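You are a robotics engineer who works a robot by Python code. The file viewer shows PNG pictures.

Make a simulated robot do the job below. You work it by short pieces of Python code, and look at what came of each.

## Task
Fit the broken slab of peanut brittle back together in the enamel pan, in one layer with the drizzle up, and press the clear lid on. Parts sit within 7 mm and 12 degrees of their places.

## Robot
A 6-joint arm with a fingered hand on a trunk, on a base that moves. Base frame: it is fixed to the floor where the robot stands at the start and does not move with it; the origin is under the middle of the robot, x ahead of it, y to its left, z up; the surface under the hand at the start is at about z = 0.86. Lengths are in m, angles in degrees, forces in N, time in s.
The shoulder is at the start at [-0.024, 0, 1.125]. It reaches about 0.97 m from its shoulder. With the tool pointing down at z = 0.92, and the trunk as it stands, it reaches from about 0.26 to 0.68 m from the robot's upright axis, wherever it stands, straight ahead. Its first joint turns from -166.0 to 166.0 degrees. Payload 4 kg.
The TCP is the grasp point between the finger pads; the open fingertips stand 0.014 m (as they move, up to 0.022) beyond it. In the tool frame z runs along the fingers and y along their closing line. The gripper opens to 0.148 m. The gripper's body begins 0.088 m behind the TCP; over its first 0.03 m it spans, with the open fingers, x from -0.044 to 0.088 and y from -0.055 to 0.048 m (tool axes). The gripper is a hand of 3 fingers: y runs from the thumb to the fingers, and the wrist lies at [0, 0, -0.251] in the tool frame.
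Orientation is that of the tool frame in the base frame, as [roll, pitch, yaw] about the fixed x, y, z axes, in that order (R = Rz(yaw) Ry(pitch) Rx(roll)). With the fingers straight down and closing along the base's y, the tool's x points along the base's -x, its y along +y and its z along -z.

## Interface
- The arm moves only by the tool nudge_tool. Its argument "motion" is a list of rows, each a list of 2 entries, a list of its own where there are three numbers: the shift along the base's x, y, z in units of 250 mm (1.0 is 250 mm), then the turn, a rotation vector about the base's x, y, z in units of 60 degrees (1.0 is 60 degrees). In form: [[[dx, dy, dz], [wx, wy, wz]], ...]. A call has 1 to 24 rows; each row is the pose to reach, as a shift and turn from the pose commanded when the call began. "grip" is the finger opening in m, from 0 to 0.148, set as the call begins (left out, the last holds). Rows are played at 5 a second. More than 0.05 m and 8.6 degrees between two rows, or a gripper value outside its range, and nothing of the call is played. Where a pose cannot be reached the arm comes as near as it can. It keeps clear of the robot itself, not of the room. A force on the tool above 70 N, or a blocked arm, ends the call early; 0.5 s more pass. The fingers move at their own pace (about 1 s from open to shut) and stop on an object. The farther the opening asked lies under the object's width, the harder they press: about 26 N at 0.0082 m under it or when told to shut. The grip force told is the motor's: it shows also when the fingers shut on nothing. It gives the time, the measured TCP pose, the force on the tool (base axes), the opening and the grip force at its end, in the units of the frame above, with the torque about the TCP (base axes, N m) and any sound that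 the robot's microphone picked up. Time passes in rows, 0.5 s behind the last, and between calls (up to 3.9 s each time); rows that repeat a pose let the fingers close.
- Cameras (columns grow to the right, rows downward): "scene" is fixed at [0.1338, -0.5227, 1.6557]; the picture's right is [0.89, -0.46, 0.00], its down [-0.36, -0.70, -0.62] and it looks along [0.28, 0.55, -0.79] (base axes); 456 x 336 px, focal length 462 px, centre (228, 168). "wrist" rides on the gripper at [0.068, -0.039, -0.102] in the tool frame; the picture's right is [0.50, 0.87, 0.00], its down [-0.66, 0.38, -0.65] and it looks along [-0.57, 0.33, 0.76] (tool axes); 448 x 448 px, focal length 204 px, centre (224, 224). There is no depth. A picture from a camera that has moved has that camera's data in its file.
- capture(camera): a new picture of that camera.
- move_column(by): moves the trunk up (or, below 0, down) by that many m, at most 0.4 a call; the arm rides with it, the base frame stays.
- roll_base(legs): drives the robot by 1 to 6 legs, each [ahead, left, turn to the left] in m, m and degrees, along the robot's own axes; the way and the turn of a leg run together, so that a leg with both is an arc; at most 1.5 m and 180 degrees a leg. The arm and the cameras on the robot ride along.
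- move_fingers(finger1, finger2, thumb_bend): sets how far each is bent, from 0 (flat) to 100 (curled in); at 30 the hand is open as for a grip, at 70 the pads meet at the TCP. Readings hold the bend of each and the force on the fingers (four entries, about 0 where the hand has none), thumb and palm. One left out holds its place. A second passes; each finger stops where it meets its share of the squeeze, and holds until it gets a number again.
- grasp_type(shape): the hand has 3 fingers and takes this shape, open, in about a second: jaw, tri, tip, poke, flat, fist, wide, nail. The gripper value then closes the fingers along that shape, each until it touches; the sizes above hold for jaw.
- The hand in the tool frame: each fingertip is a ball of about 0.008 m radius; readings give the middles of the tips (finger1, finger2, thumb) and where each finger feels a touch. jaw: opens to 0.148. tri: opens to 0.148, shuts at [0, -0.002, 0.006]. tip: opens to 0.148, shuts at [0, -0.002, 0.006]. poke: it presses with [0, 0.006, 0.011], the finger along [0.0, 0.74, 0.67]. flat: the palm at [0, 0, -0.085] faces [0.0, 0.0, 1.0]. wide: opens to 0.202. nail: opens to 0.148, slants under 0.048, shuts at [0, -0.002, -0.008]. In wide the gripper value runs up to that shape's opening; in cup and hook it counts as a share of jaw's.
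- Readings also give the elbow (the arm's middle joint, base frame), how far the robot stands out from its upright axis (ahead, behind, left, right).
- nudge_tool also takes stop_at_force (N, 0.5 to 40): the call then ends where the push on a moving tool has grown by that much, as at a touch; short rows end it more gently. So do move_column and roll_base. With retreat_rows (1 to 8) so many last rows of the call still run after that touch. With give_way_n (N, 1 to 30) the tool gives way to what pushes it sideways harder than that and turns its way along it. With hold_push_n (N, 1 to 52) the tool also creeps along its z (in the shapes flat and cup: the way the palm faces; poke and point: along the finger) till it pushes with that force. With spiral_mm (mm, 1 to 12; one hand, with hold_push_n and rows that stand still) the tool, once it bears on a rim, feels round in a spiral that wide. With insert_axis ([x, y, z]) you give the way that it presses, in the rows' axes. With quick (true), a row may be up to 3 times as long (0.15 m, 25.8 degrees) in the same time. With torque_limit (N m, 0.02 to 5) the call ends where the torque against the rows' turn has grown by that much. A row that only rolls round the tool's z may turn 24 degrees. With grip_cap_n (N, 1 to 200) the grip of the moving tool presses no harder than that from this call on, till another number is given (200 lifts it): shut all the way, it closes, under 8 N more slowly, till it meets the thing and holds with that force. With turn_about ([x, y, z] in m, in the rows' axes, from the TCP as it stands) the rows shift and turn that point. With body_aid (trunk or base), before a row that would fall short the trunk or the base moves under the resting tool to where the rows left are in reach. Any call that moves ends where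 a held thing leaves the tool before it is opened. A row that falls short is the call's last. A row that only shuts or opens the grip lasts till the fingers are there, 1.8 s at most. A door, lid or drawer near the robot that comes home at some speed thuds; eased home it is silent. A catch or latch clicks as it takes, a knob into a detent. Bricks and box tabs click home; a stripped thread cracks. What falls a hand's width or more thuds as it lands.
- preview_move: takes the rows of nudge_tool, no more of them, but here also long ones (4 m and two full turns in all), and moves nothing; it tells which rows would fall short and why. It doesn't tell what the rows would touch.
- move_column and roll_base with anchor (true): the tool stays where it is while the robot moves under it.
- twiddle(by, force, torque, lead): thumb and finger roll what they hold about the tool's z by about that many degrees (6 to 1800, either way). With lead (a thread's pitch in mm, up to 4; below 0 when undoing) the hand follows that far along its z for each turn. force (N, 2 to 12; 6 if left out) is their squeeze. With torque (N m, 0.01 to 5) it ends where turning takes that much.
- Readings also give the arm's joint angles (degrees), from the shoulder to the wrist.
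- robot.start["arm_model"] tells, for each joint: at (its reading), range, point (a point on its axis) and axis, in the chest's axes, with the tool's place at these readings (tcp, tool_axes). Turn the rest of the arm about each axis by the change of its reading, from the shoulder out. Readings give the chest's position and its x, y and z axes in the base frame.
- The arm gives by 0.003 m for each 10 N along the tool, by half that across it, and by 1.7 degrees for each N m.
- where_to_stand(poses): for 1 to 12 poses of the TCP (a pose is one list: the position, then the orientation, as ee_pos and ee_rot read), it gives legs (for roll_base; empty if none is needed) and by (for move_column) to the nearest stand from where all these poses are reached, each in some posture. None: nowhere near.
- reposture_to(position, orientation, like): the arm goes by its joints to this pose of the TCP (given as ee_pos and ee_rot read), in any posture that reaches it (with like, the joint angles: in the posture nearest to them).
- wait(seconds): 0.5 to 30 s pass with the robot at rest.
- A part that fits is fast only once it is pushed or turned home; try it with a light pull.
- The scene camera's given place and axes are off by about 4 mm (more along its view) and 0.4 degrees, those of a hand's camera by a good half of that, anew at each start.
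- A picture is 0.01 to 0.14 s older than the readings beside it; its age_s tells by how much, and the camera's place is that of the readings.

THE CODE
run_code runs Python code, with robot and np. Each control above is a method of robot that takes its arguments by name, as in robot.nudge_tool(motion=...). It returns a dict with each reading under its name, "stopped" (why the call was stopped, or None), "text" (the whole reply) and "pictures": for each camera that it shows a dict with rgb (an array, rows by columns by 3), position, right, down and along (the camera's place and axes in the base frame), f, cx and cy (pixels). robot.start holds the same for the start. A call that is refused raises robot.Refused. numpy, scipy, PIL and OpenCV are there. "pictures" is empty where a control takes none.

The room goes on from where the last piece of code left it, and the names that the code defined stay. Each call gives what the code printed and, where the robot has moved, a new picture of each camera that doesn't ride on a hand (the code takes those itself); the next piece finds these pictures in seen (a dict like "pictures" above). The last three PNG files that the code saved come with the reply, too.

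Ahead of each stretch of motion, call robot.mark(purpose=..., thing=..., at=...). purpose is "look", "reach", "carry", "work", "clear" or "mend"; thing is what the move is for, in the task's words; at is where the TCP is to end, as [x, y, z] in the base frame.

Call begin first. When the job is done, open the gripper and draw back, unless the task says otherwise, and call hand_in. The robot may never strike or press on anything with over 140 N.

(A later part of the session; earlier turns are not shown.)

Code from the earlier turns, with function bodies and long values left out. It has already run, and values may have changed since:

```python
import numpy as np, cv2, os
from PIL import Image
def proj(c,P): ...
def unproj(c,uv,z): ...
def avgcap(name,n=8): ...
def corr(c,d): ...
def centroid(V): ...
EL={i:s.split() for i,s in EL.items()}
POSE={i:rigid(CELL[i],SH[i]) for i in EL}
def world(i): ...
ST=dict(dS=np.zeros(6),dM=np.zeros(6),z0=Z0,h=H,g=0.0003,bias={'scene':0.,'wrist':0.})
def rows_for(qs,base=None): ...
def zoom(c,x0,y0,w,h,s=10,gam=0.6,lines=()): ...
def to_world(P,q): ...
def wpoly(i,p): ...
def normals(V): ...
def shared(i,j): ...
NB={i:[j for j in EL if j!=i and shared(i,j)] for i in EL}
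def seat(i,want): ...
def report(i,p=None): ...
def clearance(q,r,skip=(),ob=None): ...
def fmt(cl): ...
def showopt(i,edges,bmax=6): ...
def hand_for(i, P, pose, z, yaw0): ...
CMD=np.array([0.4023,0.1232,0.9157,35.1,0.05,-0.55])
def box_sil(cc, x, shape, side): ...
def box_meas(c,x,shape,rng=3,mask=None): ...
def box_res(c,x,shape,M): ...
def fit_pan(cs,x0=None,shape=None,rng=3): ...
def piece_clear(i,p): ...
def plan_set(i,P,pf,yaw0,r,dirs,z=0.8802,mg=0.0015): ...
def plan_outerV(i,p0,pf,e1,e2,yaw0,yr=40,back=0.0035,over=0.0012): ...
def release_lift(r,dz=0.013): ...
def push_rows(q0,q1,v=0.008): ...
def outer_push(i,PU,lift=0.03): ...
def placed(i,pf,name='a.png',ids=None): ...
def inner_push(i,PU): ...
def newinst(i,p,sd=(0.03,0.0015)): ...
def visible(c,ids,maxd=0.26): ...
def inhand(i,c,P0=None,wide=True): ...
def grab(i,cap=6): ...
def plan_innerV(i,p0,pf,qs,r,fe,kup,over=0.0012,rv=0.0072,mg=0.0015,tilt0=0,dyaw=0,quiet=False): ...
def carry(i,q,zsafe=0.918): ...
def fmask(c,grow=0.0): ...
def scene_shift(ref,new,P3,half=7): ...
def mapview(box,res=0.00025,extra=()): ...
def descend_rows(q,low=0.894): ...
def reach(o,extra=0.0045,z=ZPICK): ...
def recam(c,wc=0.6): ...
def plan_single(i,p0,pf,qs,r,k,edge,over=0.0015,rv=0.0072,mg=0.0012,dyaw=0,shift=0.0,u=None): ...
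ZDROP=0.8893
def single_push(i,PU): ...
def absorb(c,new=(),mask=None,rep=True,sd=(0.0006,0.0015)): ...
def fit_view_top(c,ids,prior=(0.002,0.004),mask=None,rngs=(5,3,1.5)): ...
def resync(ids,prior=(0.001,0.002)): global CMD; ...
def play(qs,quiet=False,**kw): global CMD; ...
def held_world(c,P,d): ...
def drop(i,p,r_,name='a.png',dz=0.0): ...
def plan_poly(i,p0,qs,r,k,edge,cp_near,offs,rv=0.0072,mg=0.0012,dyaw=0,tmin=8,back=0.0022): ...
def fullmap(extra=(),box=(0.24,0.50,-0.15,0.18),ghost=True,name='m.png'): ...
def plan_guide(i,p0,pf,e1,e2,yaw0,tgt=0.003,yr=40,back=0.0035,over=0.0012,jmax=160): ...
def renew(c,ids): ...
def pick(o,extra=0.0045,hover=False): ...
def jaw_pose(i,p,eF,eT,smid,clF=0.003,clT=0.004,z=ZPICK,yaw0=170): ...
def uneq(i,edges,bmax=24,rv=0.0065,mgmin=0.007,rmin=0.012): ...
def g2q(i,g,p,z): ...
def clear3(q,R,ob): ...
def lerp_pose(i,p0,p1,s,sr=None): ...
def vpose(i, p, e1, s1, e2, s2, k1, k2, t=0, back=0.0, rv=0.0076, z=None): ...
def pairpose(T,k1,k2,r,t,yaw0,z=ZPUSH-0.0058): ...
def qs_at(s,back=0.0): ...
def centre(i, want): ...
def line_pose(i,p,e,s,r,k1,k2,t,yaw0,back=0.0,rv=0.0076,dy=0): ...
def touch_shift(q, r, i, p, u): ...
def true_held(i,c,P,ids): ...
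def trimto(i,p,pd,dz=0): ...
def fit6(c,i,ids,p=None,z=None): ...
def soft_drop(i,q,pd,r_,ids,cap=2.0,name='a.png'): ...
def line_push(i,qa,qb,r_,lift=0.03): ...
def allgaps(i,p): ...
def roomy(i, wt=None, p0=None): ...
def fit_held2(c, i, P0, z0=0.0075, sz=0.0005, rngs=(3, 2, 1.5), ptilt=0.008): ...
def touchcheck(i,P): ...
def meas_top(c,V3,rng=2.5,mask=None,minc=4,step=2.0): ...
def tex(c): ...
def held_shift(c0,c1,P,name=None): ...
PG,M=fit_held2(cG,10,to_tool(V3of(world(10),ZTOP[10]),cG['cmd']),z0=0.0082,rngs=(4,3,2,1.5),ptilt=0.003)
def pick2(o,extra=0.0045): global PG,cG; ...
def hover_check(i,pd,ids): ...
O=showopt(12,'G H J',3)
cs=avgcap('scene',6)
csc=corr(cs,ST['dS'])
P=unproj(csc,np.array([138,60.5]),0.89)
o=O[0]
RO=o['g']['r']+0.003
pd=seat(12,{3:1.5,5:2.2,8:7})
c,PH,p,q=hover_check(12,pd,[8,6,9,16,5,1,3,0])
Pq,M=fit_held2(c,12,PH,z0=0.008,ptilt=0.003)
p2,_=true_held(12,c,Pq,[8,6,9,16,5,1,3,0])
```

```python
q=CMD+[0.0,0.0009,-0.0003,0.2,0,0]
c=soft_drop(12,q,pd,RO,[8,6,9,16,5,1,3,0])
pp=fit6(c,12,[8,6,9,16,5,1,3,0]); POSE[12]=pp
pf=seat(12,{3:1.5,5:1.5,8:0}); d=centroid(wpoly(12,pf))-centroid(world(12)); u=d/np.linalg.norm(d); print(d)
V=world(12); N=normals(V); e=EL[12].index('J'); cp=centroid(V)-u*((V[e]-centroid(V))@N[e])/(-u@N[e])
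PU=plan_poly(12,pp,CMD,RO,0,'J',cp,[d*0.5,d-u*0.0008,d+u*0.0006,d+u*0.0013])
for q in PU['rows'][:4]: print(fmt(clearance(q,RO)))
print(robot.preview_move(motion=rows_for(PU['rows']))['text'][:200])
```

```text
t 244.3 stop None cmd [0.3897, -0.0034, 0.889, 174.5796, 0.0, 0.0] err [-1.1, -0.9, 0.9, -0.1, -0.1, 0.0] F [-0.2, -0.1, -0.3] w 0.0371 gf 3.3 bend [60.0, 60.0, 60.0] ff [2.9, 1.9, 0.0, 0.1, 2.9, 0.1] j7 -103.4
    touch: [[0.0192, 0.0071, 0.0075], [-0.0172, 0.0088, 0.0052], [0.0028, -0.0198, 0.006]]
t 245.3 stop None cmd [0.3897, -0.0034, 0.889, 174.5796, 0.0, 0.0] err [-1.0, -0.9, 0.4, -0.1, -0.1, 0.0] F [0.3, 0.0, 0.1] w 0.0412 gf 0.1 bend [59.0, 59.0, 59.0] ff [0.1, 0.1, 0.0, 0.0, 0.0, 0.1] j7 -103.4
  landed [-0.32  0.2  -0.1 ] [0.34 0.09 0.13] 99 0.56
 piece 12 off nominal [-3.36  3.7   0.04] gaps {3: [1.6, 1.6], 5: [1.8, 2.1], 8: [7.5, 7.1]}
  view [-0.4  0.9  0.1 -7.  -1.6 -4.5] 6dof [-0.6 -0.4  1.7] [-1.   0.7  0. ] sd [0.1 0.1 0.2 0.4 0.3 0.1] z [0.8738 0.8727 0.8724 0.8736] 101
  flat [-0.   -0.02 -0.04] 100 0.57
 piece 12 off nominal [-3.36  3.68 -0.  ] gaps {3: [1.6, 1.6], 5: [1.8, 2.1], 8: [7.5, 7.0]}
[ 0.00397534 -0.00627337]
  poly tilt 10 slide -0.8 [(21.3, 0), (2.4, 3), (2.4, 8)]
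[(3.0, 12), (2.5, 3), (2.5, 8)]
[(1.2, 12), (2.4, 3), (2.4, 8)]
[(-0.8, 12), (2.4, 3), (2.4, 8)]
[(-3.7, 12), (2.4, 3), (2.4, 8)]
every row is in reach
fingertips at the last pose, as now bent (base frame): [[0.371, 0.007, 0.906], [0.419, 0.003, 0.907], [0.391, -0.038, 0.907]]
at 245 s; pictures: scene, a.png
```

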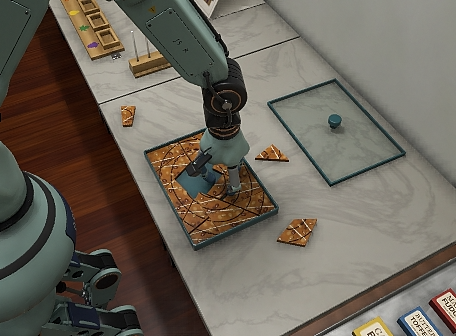

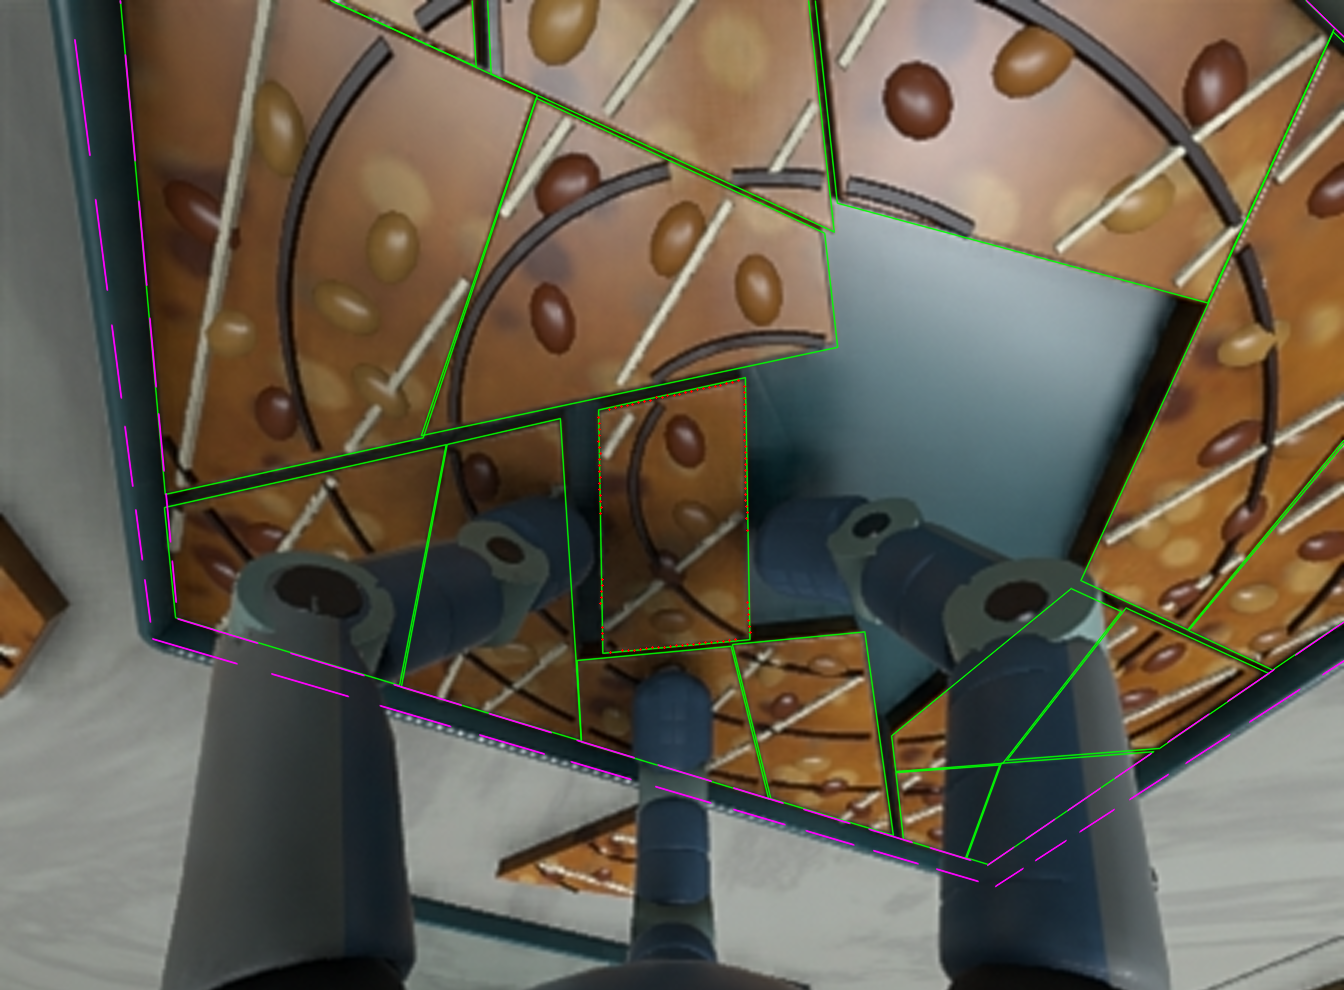

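```python
r=single_push(12,PU); c=placed(12,pf); absorb(c,new=[12])
O=showopt(17,'D H J',3); roomy(17)
```

```text
t 248.1 stop None cmd [0.3935, -0.008, 0.9124, 174.5796, -1.1591, -1.6298] err [-0.1, -1.0, 1.0, 0.0, 0.1, 0.1] F [0.2, 0.8, 0.3] w 0.0423 gf 0.1 bend [59.0, 59.0, 59.0] ff [0.0, 0.0, 0.1, 0.1, 0.1, 0.1] j7 -102.7
  see 0 [0.32 1.21 0.03] [0.28 0.28 0.27] 53 0.24 *
  see 1 [-0.4   0.71 -0.1 ] [0.15 0.05 0.06] 118 0.27 *
  see 2 [ 0.07  0.91 -0.19] [0.1  0.12 0.08] 139 0.33 *
  see 3 [ 0.15  0.67 -0.14] [0.4  0.14 0.19] 65 0.4 *
  see 4 [ 0.4   0.38 -0.18] [1.29 1.04 0.68] 29 0.29 
  see 5 [-0.25  0.57  0.48] [0.13 0.06 0.11] 117 0.37 *
  see 6 [-0.18  0.72  0.51] [0.28 0.17 0.22] 69 0.61 *
  see 7 [0.22 0.65 0.2 ] [0.33 0.32 0.11] 69 0.39 *
  see 8 [ 0.11 -0.13 -0.52] [0.28 0.14 0.13] 79 0.38 *
  see 9 [0.28 0.48 0.37] [0.1  0.07 0.05] 177 0.48 *
  see 11 [0.17 0.92 0.01] [0.72 0.15 0.31] 29 0.31 
  see 12 [0.06 0.29 0.28] [0.32 0.11 0.11] 89 0.5 *
  see 13 [0.11 1.15 0.37] [0.32 0.17 0.13] 63 0.26 *
slab 261.7 181.0 g 0.38+-0.05 z0 0.8604 h 6.70 zf 0.8647 bt [-0.39  0.17] dM [-0.4  1.  -3.1 -3.9  1.7 -4. ] med 0.43 maxshape 0.14
  view [ 0.  -0.2 -0.2 -1.7 -0.3 -0.1]
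 piece 0 off nominal [ 0.59 -2.38  0.29] gaps {'TOP': [0.3, 0.5], 3: [0.4, 0.7], 10: [3.4, 3.4], 15: [3.1, 3.3]}
 piece 1 off nominal [-0.89  1.08  0.06] gaps {'BOT': [-0.1, 0.0], 2: [0.2, 0.1], 16: [0.4, 0.8]}
 piece 2 off nominal [-0.8   0.57  0.23] gaps {'BOT': [0.0, 0.2], 1: [0.1, 0.2], 10: [2.6, 2.6], 11: [1.4, 1.4], 13: [0.4, 0.8]}
 piece 3 off nominal [ 1.01 -1.86  0.03] gaps {'TOP': [-0.1, -0.1], 0: [0.7, 0.4], 8: [0.3, 0.0], 12: [1.7, 1.4]}
 piece 5 off nominal [-1.23 -1.54 -0.19] gaps {6: [2.5, 2.5], 8: [2.5, 2.2], 9: [-0.2, -0.3], 12: [1.6, 1.3], 16: [0.1, 0.2]}
 piece 6 off nominal [ 0.64 -1.08  0.24] gaps {'RIGHT': [-0.5, -0.4], 'TOP': [0.1, 0.3], 5: [2.5, 2.5], 8: [0.5, 0.2], 9: [2.2, 2.6]}
 piece 8 off nominal [ 0.85 -1.52  0.49] gaps {'TOP': [-0.1, 0.3], 3: [0.0, 0.3], 5: [2.3, 2.5], 6: [0.2, 0.5], 12: [-0.3, -0.2]}
 piece 9 off nominal [-1.72 -0.54 -0.13] gaps {'RIGHT': [0.1, -0.1], 5: [-0.3, -0.2], 6: [2.5, 2.2], 14: [0.1, -0.0], 16: [-0.0, -0.0]}
 piece 11 off nominal [-0.35  0.82  0.23] gaps {'LEFT': [-0.3, -0.2], 2: [1.4, 1.4], 10: [0.4, 0.5], 13: [1.2, 1.4], 18: [1.2, 1.3]}
 piece 12 off nominal [ 0.68 -2.83  0.38] gaps {3: [1.4, 1.7], 5: [1.4, 1.6], 8: [-0.2, -0.3]}
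 piece 13 off nominal [-0.92  0.38 -0.02] gaps {'LEFT': [0.2, 0.2], 'BOT': [-0.0, -0.1], 2: [0.8, 0.4], 11: [1.4, 1.2]}
 piece 14 off nominal [-0.99 -0.6   0.04] gaps {'BOT': [-0.1, -0.1], 'RIGHT': [-0.1, -0.0], 9: [-0.0, 0.1], 16: [2.4, 2.8]}
 piece 16 off nominal [-0.94  1.29 -0.33] gaps {'BOT': [-0.1, -0.2], 1: [0.8, 0.4], 5: [0.2, 0.1], 9: [-0.0, -0.0], 14: [2.8, 2.4]}
0 ['J', 'D', 'H'] b27 r24.0 mg17 com-0 yaw -25->-57 pick [(99.4, 'LEFT'), (137.3, 'BOT'), (165.6, 'LEFT')] place [(2.6, 12), (25.1, 0), (2.6, 0)]
1 ['H', 'J', 'D'] b27 r24.0 mg17 com-0 yaw 95->63 pick [(165.6, 'LEFT'), (99.4, 'LEFT'), (137.0, 'BOT')] place [(2.6, 0), (2.6, 12), (25.1, 0)]
2 ['D', 'H', 'J'] b27 r24.0 mg17 com-0 yaw 215->183 pick [(137.3, 'BOT'), (165.6, 'LEFT'), (99.6, 'LEFT')] place [(25.1, 0), (2.6, 0), (2.6, 12)]
3 ['J', 'D', 'H'] b24 r24.0 mg17 com-0 yaw -22->-54 pick [(101.3, 'LEFT'), (135.5, 'BOT'), (166.4, 'LEFT')] place [(2.6, 12), (26.0, 0), (2.6, 0)]
4 ['H', 'J', 'D'] b24 r24.0 mg17 com-0 yaw 98->66 pick [(166.4, 'LEFT'), (101.3, 'LEFT'), (135.4, 'BOT')] place [(2.6, 0), (2.6, 12), (26.0, 0)]
5 ['D', 'H', 'J'] b24 r24.0 mg17 com-0 yaw 218->186 pick [(135.5, 'BOT'), (166.4, 'LEFT'), (101.5, 'LEFT')] place [(26.0, 0), (2.6, 0), (2.6, 12)]
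6 ['J', 'D', 'H'] b27 r24.0 mg16 com-0 yaw -19->-51 pick [(103.2, 'LEFT'), (133.6, 'BOT'), (167.3, 'LEFT')] place [(2.6, 12), (27.0, 0), (2.6, 0)]
7 ['H', 'J', 'D'] b27 r24.0 mg16 com-0 yaw 101->69 pick [(167.3, 'LEFT'), (103.2, 'LEFT'), (133.8, 'BOT')] place [(2.6, 0), (2.6, 12), (27.0, 0)]
8 ['D', 'H', 'J'] b27 r24.0 mg16 com-0 yaw 221->189 pick [(133.6, 'BOT'), (167.3, 'LEFT'), (103.6, 'LEFT')] place [(27.0, 0), (2.6, 0), (2.6, 12)]
Traceback (most recent call last):
  File "code162", line 2, in <module>
    O=showopt(17,'D H J',3); roomy(17)
                             ~~~~~^^^^
  File "code145", line 8, in roomy
    r_=minimize(lambda x:-x[3]+0.01*(x[0]**2+x[1]**2)+0.3*x[2]**2,np.zeros(4),constraints=[dict(type='ineq',fun=f)],method='SLSQP')
  File "code145", line 7, in <lambda>
    f=lambda x:np.concatenate([gaps(i,movep(i,p0,x[:3]*[1e-3,1e-3,0.02]),j)*1e3-wt.get(j,0) for j in js])-x[3]
                               ~~~~^^^^^^^^^^^^^^^^^^^^^^^^^^^^^^^^^^^^^^^^
  File "code41", line 25, in gaps
    e,f,P=shared(i,j); Wj=wpoly(j,(PO or POSE)[j]); return (P@R2(p[0]).T+p[1]-Wj[f])@normals(Wj)[f]
    ^^^^^
TypeError: cannot unpack non-iterable NoneType object
at 248 s; pictures: scene, a.png
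```

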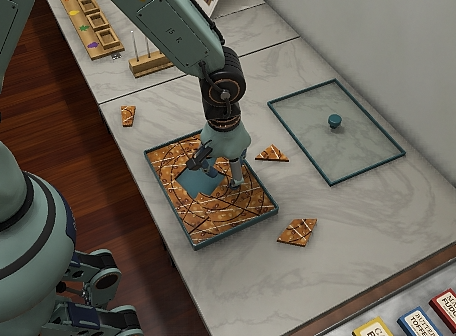

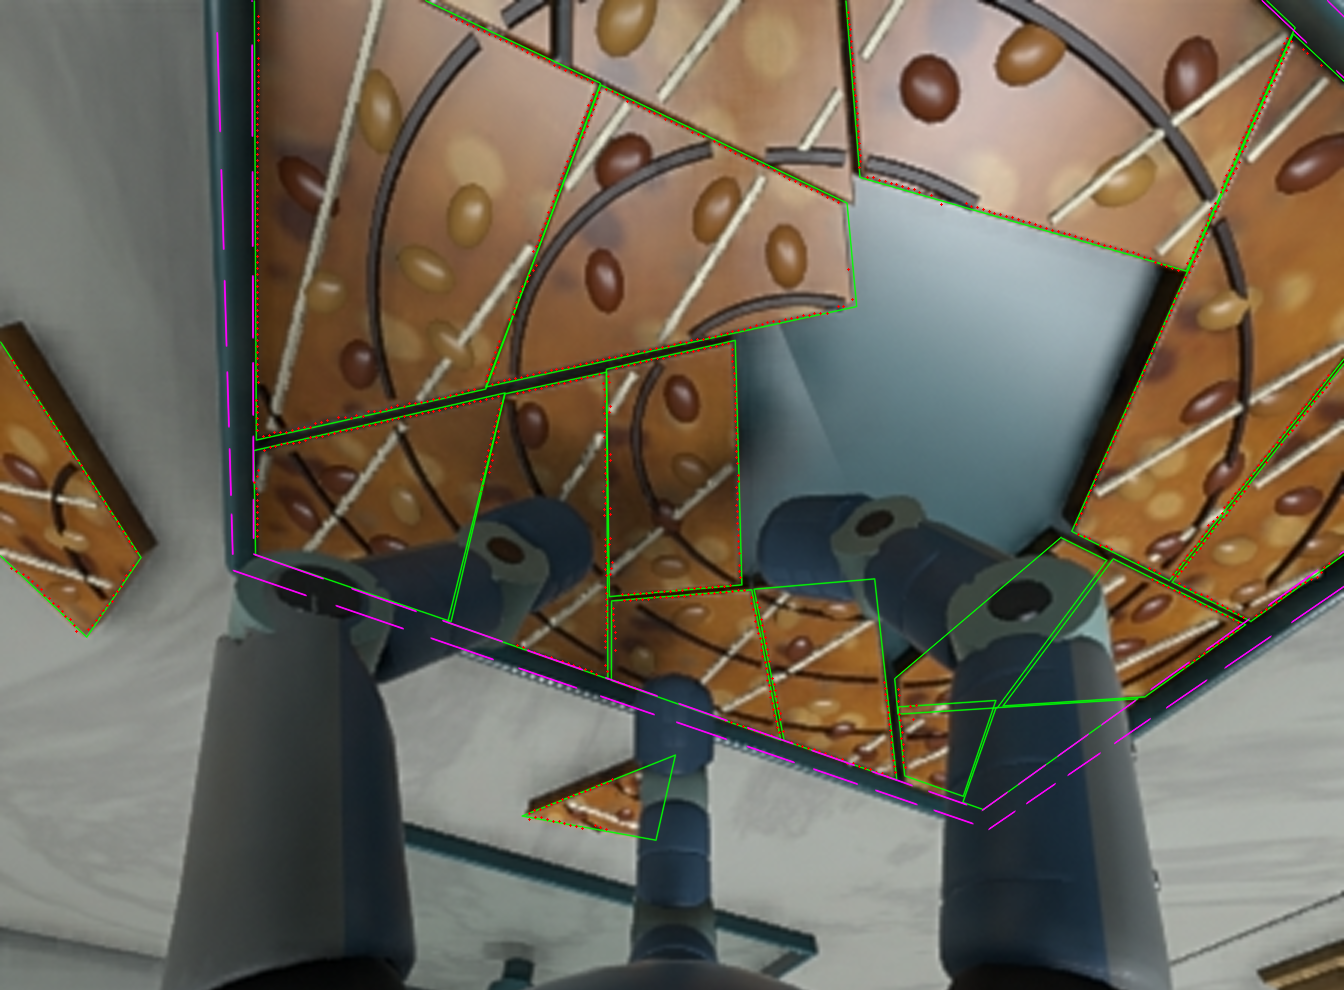

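```python
for i in EL: NB[i]=[j for j in NB[i] if shared(i,j) is not None]
print(NB[17],NB[7],NB[4])
o=O[5]; PH=pick2(o,0.0045); RO=o['g']['r']+0.003
pd=seat(17,{0:1.5,5:2.0,12:6}); report(17,pd)
```

```text
[0, 4, 5, 7, 12] [1, 2, 4, 5, 16, 17] [0, 7, 10, 17]
t 250.9 stop None cmd [0.2797, 0.3031, 0.8756, 218.2833, 0.0, 0.0] err [0.7, -1.0, 0.8, 0.1, 0.2, 0.3] F [0.5, -0.6, -0.6] w 0.0423 gf 0.0 bend [59.0, 59.0, 59.0] ff [0.1, 0.0, 0.1, 0.0, 0.1, 0.0] j7 -85.2
  see 17 [-0.1   0.27 -0.39] [0.32 0.09 0.1 ] 115 0.76 *
slab 261.8 181.1 g 0.40+-0.05 z0 0.8604 h 6.71 zf 0.8647 bt [-0.38  0.18] dM [-0.5  1.  -3.1 -4.   1.8 -4.1] med 0.43 maxshape 0.19
  view [ 0.1 -0.1 -0.2 -0.3  0.1  0.1]
t 251.8 stop None cmd [0.2797, 0.3031, 0.8756, 218.2833, 0.0, 0.0] err [0.7, -1.0, 0.5, 0.1, 0.2, 0.3] F [-0.2, -0.4, -0.2] w 0.0333 gf 5.6 bend [62.0, 62.0, 61.0] ff [4.2, 4.1, 0.0, 0.0, 4.3, 0.0] j7 -85.1
    touch: [[0.0171, 0.0064, 0.0051], [-0.0144, 0.0091, 0.0054], [0.0038, -0.0178, 0.0053]]
[[0.021, 0.0118, 0.0053], [-0.0201, 0.0125, 0.0051], [-0.0007, -0.0226, 0.0055]]
  held2 [0.68 1.13 0.01] [-0.  -0.  -0.1] bias -0.44 79 med 0.64
  tip distances [5.7, 6.4, 5.6]
 piece 17 off nominal [-2.2   1.46  0.28] gaps {0: [1.2, 1.1], 5: [1.6, 1.7], 12: [6.1, 5.9]}
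at 252 s; pictures: scene, a.png, b.png
```

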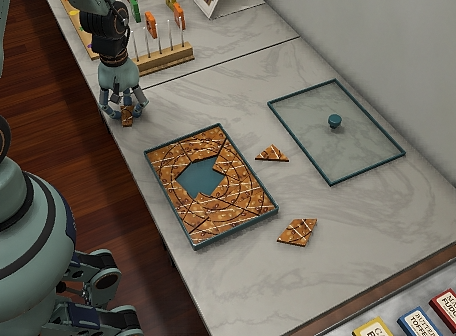

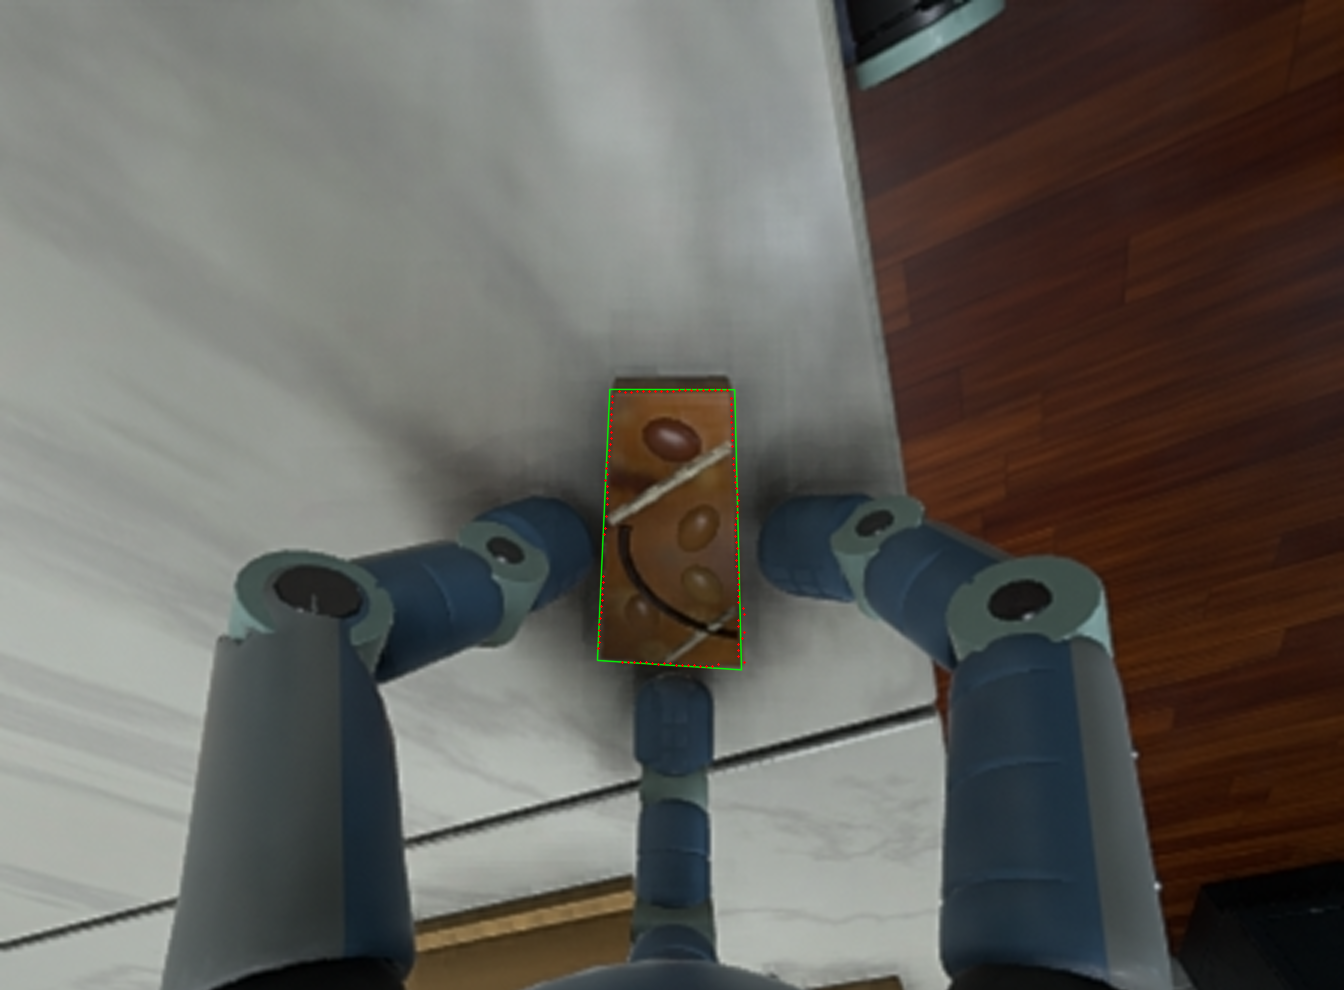

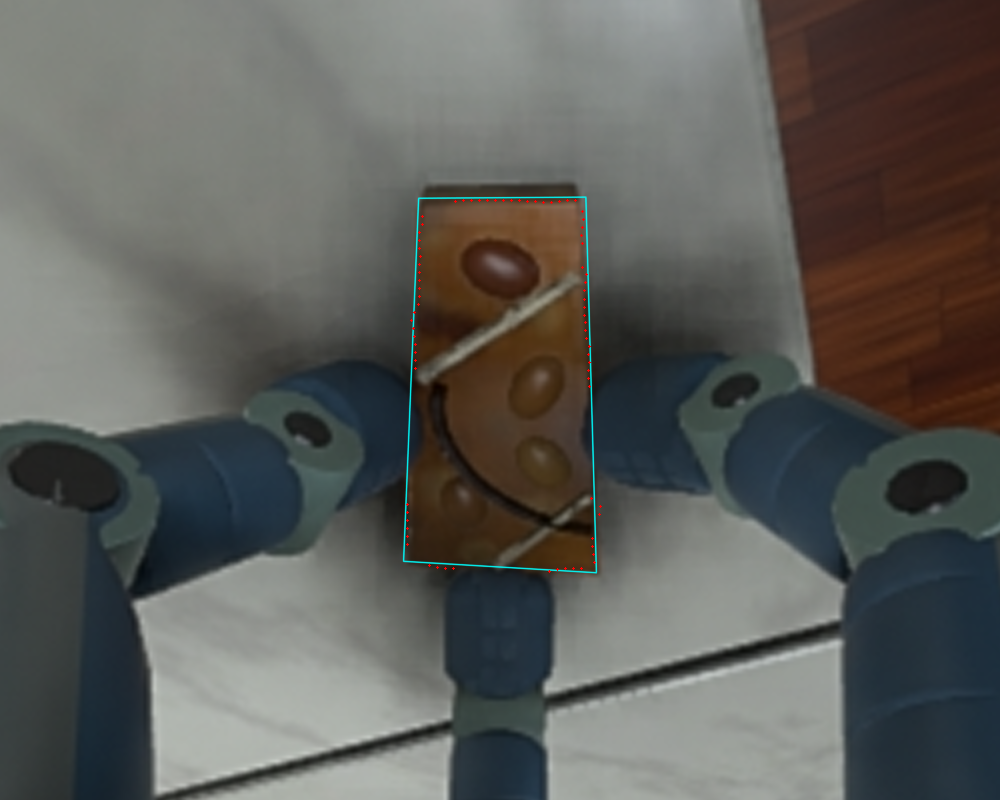

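```python
pd=seat(17,{0:1.5,5:1.7,12:10}); report(17,pd); q=hand_for(17,PG,pd,ZDROP,o['qs'][3]); print(fmt(clearance(q,RO,skip=[17])))
ids=[8,9,16,5,1,3,0,12,2]
r=carry(17,q); c,PH,p,q=hover_check(17,pd,ids)
Pq,M=fit_held2(c,17,PH,z0=0.008,ptilt=0.003); p2,_=true_held(17,c,Pq,ids); q2=trimto(17,p2,pd)
```

```text
piece 17 off nominal [-4.56  4.69  0.24] gaps {0: [1.5, 1.4], 5: [1.6, 1.7], 12: [10.1, 9.9]}
[(28.4, 2), (2.8, 0), (2.9, 12)]
t 254.7 stop None cmd [0.3721, 0.027, 0.8893, 186.0633, 0.0, 0.0] err [-0.0, -0.2, 0.4, 0.0, 0.4, -0.1] F [-0.4, -0.8, 0.5] w 0.033 gf 5.4 bend [62.0, 62.0, 61.0] ff [4.9, 3.6, 0.0, 0.0, 4.9, 0.1] j7 -112.3
    touch: [[0.0172, 0.0071, 0.0046], [-0.0154, 0.0096, 0.005], [0.002, -0.0185, 0.0062]]
  moved in hand [ 0.13 -0.13] -0.04 n 3344 corr 0.87
  tip distances [5.7, 6.6, 5.8]
  view [ 0.66 -1.25 -0.64  7.12  1.53  2.13] [0.32 0.21 0.1  1.55 2.52 0.51] 0.48 top z [0.8812 0.8808 0.8806 0.8809]
 piece 17 off nominal [-4.23  4.15  0.43] gaps {0: [1.4, 1.5], 5: [1.5, 1.7], 12: [9.4, 9.4]}
  trim [-0.31  0.5   0.   -0.19  0.    0.  ]
  held2 [ 0.33 -0.01 -1.61] [ 0.  -0.  -1.2] bias 0.40 90 med 0.36
  view [ 0.62 -1.26 -0.65  7.23  1.22  2.13] [0.31 0.21 0.1  1.55 2.49 0.52] 0.47 top z [0.8831 0.8826 0.8824 0.8827]
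 piece 17 off nominal [-4.59  4.13  1.65] gaps {0: [1.5, 2.2], 5: [1.0, 1.7], 12: [8.8, 10.2]}
  trim [ 0.2   0.3   0.   -1.41  0.    0.  ]
at 255 s; pictures: scene, a.png
```

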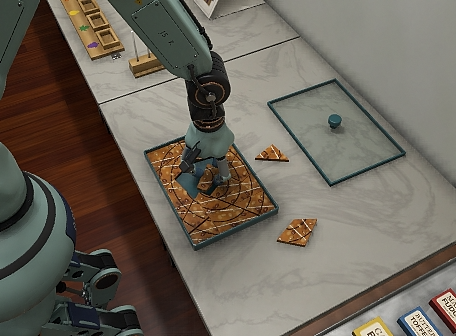

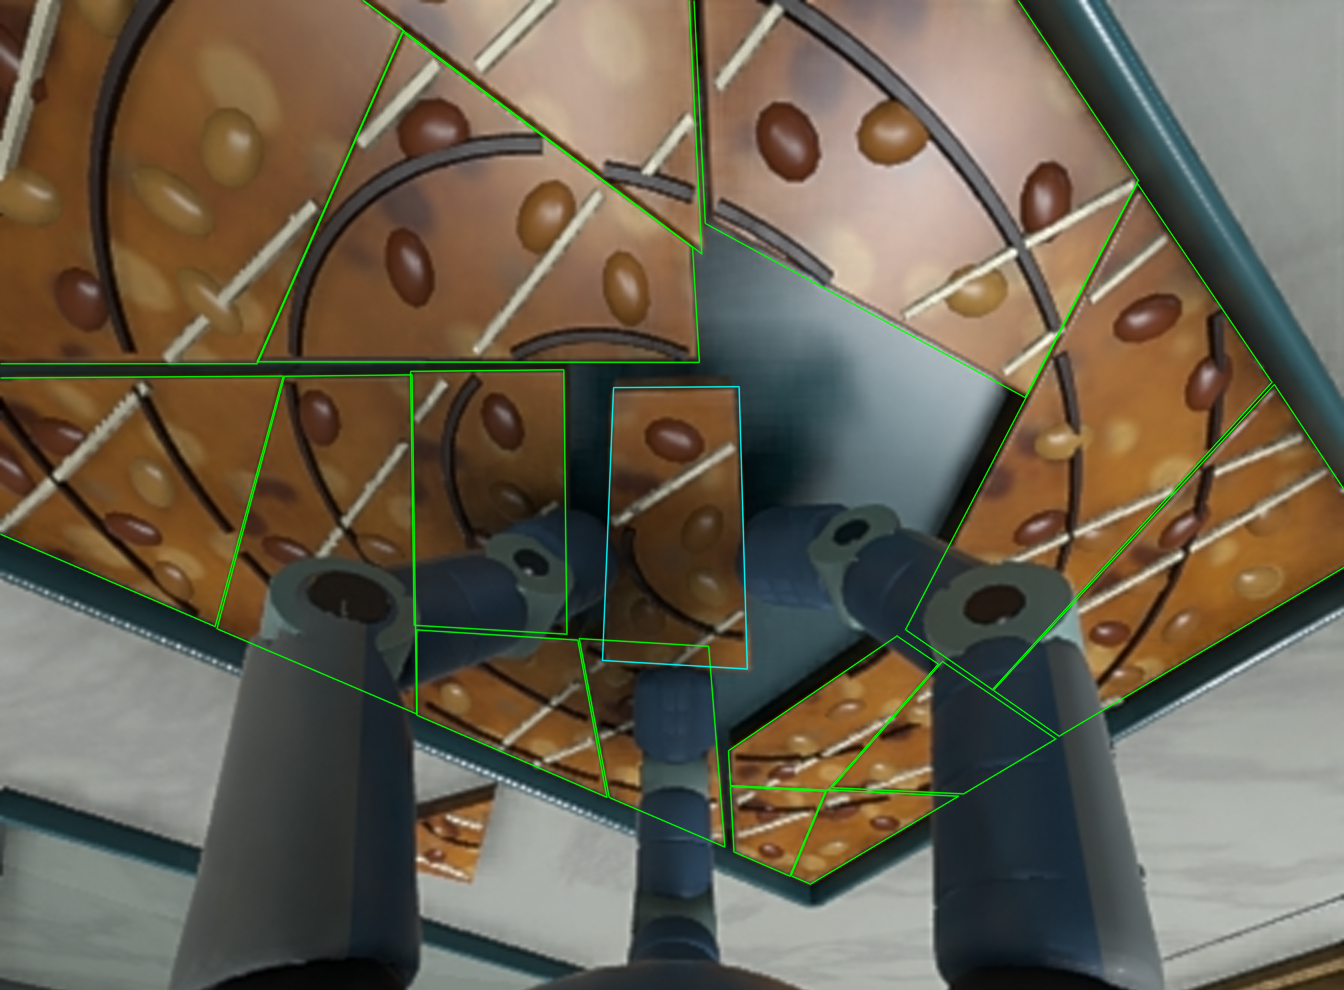

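```python
q=CMD+[0.0,0.0003,0.0003,-0.5,0,0]
c=soft_drop(17,q,pd,RO,ids)
pp=fit6(c,17,ids); POSE[17]=pp
pf=seat(17,{0:1.1,5:1.1,12:0}); d=centroid(wpoly(17,pf))-centroid(world(17)); u=d/np.linalg.norm(d); print(d)
V=world(17); N=normals(V); e=EL[17].index('D'); cp=centroid(V)-u*((V[e]-centroid(V))@N[e])/(-u@N[e])
PU=plan_poly(17,pp,CMD,RO,0,'D',cp,[d*0.35,d*0.7,d-u*0.0008,d+u*0.0006,d+u*0.0013])
for q in PU['rows'][:4]: print(fmt(clearance(q,RO)))
print(robot.preview_move(motion=rows_for(PU['rows']))['text'][:200])
```

```text
t 255.3 stop None cmd [0.3721, 0.0273, 0.8896, 185.5633, 0.0, 0.0] err [0.2, -0.4, 0.0, 0.0, 0.5, -0.2] F [0.2, 0.6, 0.8] w 0.0318 gf 3.0 bend [61.0, 62.0, 62.0] ff [2.8, 1.3, 0.0, 0.0, 2.9, 0.0] j7 -111.8
    touch: [[0.0168, 0.0072, 0.0066], [-0.0148, 0.0096, 0.0062], [0.003, -0.0181, 0.0059]]
t 256.0 stop None cmd [0.3721, 0.0273, 0.8896, 185.5633, 0.0, 0.0] err [0.1, -0.4, 0.1, 0.0, 0.5, -0.2] F [-0.3, 0.8, 0.2] w 0.0365 gf 0.0 bend [60.0, 60.0, 60.0] ff [0.0, 0.0, 0.0, 0.0, 0.0, 0.0] j7 -111.8
  landed [ 0.38 -0.06 -0.57] [0.24 0.08 0.1 ] 97 0.27
 piece 17 off nominal [-4.18  4.63 -0.32] gaps {0: [1.3, 1.0], 5: [1.9, 1.9], 12: [10.2, 9.4]}
  view [ 0.7 -1.5 -0.8  7.5  0.5  2. ] 6dof [-0.4 -0.3  1.2] [-0.7  0.8 -0.1] sd [0.1 0.1 0.3 0.4 0.3 0.1] z [0.872  0.8733 0.8733 0.8722] 97
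  flat [ 0.   -0.   -0.01] 97 0.26
 piece 17 off nominal [-4.18  4.63 -0.34] gaps {0: [1.3, 0.9], 5: [2.0, 1.9], 12: [10.2, 9.4]}
[ 0.00515104 -0.00829359]
  poly tilt 11 slide -1.4 [(18.3, 2), (2.7, 0), (2.7, 12)]
[(3.3, 17), (2.9, 0), (3.0, 12)]
[(1.2, 17), (2.7, 0), (2.9, 12)]
[(-0.8, 17), (2.7, 0), (2.7, 12)]
[(-3.5, 17), (2.7, 0), (2.7, 12)]
every row is in reach
fingertips at the last pose, as now bent (base frame): [[0.353, 0.031, 0.906], [0.398, 0.035, 0.907], [0.38, -0.007, 0.907]]
at 256 s; pictures: scene, a.png
```

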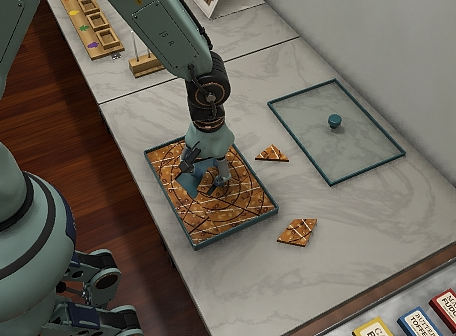

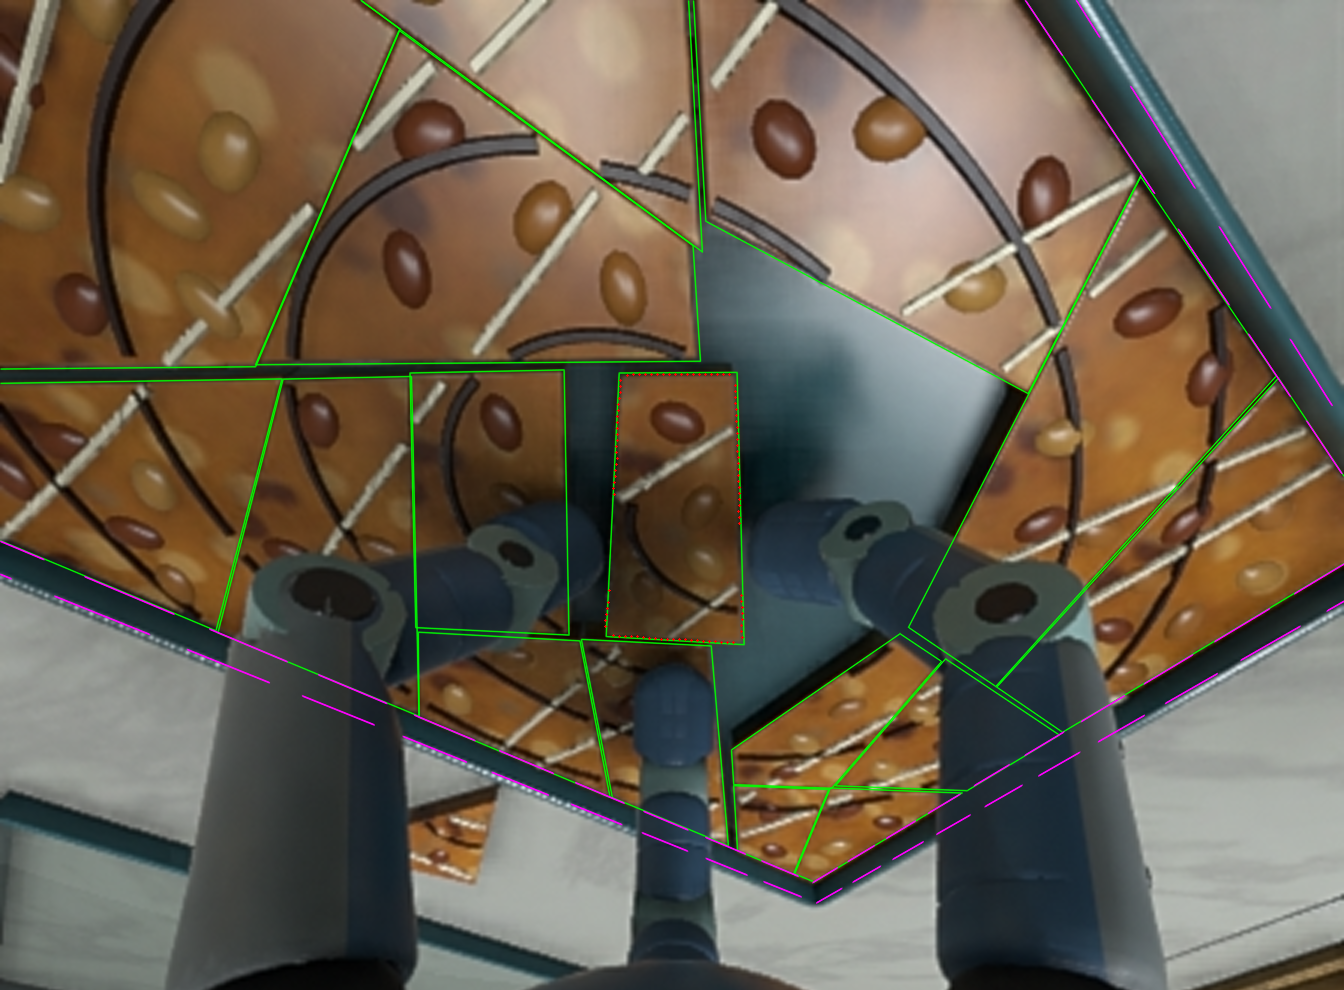

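```python
r=single_push(17,PU); c=placed(17,pf); absorb(c,new=[17,12],rep=False); report(17); report(12)
O=showopt(7,'K L N',3)
for up in (0,2,4): pd=seat(7,{1:2+up,2:2.2,17:2.2,5:2.2}); report(7,pd)
fullmap([(O[0]['qs'],O[0]['g']['r'],(255,0,0))]); O4=showopt(4,'D K R',1)
```

```text
t 259.1 stop None cmd [0.3774, 0.0206, 0.9124, 185.5633, -0.9101, -2.0029] err [-0.8, -1.1, 1.9, 0.2, 0.2, -0.1] F [0.3, 0.2, 0.1] w 0.0375 gf 0.0 bend [60.0, 60.0, 60.0] ff [0.0, 0.0, 0.0, 0.0, 0.0, 0.1] j7 -111.0
  see 0 [-0.23 -0.    0.2 ] [0.3  0.17 0.18] 57 0.42 *
  see 1 [-0.54 -0.07  0.04] [0.17 0.07 0.08] 114 0.39 *
  see 2 [-0.04 -0.04 -0.22] [0.17 0.13 0.09] 132 0.46 *
  see 3 [-0.26 -0.49  0.08] [0.69 0.21 0.37] 38 0.28 *
  see 4 [-0.83 -0.22  0.27] [0.91 0.57 0.29] 38 0.56 
  see 5 [-0.24 -0.08 -0.2 ] [0.13 0.05 0.09] 127 0.35 *
  see 6 [-0.56  0.15  0.19] [0.2  0.11 0.12] 114 0.56 *
  see 8 [-0.11  0.02  0.64] [0.42 0.17 0.26] 53 0.65 *
  see 9 [-0.03  0.07  0.32] [0.08 0.09 0.04] 137 0.4 *
  see 10 [-0.82 -0.64 -0.33] [1.48 0.59 0.35] 30 0.48 
  see 12 [-0.09 -0.33 -0.23] [0.45 0.12 0.18] 56 0.41 *
  see 13 [-0.13 -0.05 -0.03] [0.32 0.13 0.13] 88 0.24 *
  see 15 [-0.17 -0.41 -0.25] [1.03 0.32 0.34] 36 0.49 
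  see 17 [ 0.17 -0.28  0.06] [0.34 0.11 0.12] 80 0.6 *
  see 18 [-0.33 -0.38 -0.25] [1.19 0.44 0.37] 27 0.18 
slab 261.7 181.1 g 0.39+-0.05 z0 0.8604 h 6.70 zf 0.8647 bt [-0.39  0.18] dM [-0.5  1.  -3.1 -4.   1.8 -4.1] med 0.43 maxshape 0.12
  view [-0.   0.1  0.2 -0.6 -1.3  0.5]
 piece 17 off nominal [ 1.3  -3.9   0.39] gaps {0: [1.1, 1.1], 5: [1.2, 1.4], 12: [-0.1, -0.1]}
 piece 12 off nominal [ 0.79 -3.19  0.34] gaps {3: [1.5, 1.7], 5: [1.3, 1.6], 8: [-0.5, -0.6], 17: [-0.1, -0.1]}
0 ['K', 'N', 'L'] b25 r32.1 mg8 com11 yaw 119->6 pick [(1.4, 'TOP'), (77.1, 'TOP'), (68.2, 'RIGHT')] place [(3.6, 17), (2.6, 1), (2.6, 2)]
1 ['K', 'N', 'L'] b26 r32.0 mg9 com11 yaw 122->9 pick [(1.0, 'TOP'), (76.6, 'TOP'), (70.0, 'RIGHT')] place [(3.9, 17), (2.6, 1), (2.6, 2)]
 piece 7 off nominal [ 0.83 -0.21 -0.58] gaps {1: [2.5, 1.7], 2: [2.8, 2.0], 5: [0.6, 0.5], 16: [-0.8, -0.9], 17: [4.3, 3.8]}
 piece 7 off nominal [ 2.54  1.03 -0.74] gaps {1: [4.5, 3.5], 2: [2.5, 1.6], 5: [0.5, 0.4], 16: [-0.9, -0.9], 17: [4.1, 3.6]}
 piece 7 off nominal [ 4.24  2.28 -0.9 ] gaps {1: [6.5, 5.3], 2: [2.3, 1.2], 5: [0.4, 0.2], 16: [-1.0, -1.0], 17: [3.9, 3.3]}
0 ['R', 'D', 'K'] b12 r23.6 mg24 com7 yaw 28->102 pick [(86.5, 'TOP'), (34.0, 'TOP'), (39.9, 'TOP')] place [(2.6, 10), (2.6, 0), (14.4, 2)]
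1 ['K', 'R', 'D'] b12 r23.6 mg24 com7 yaw 148->222 pick [(36.7, 'TOP'), (86.5, 'TOP'), (37.4, 'TOP')] place [(14.4, 2), (2.6, 10), (2.6, 0)]
at 259 s; pictures: scene, a.png, m.png
```

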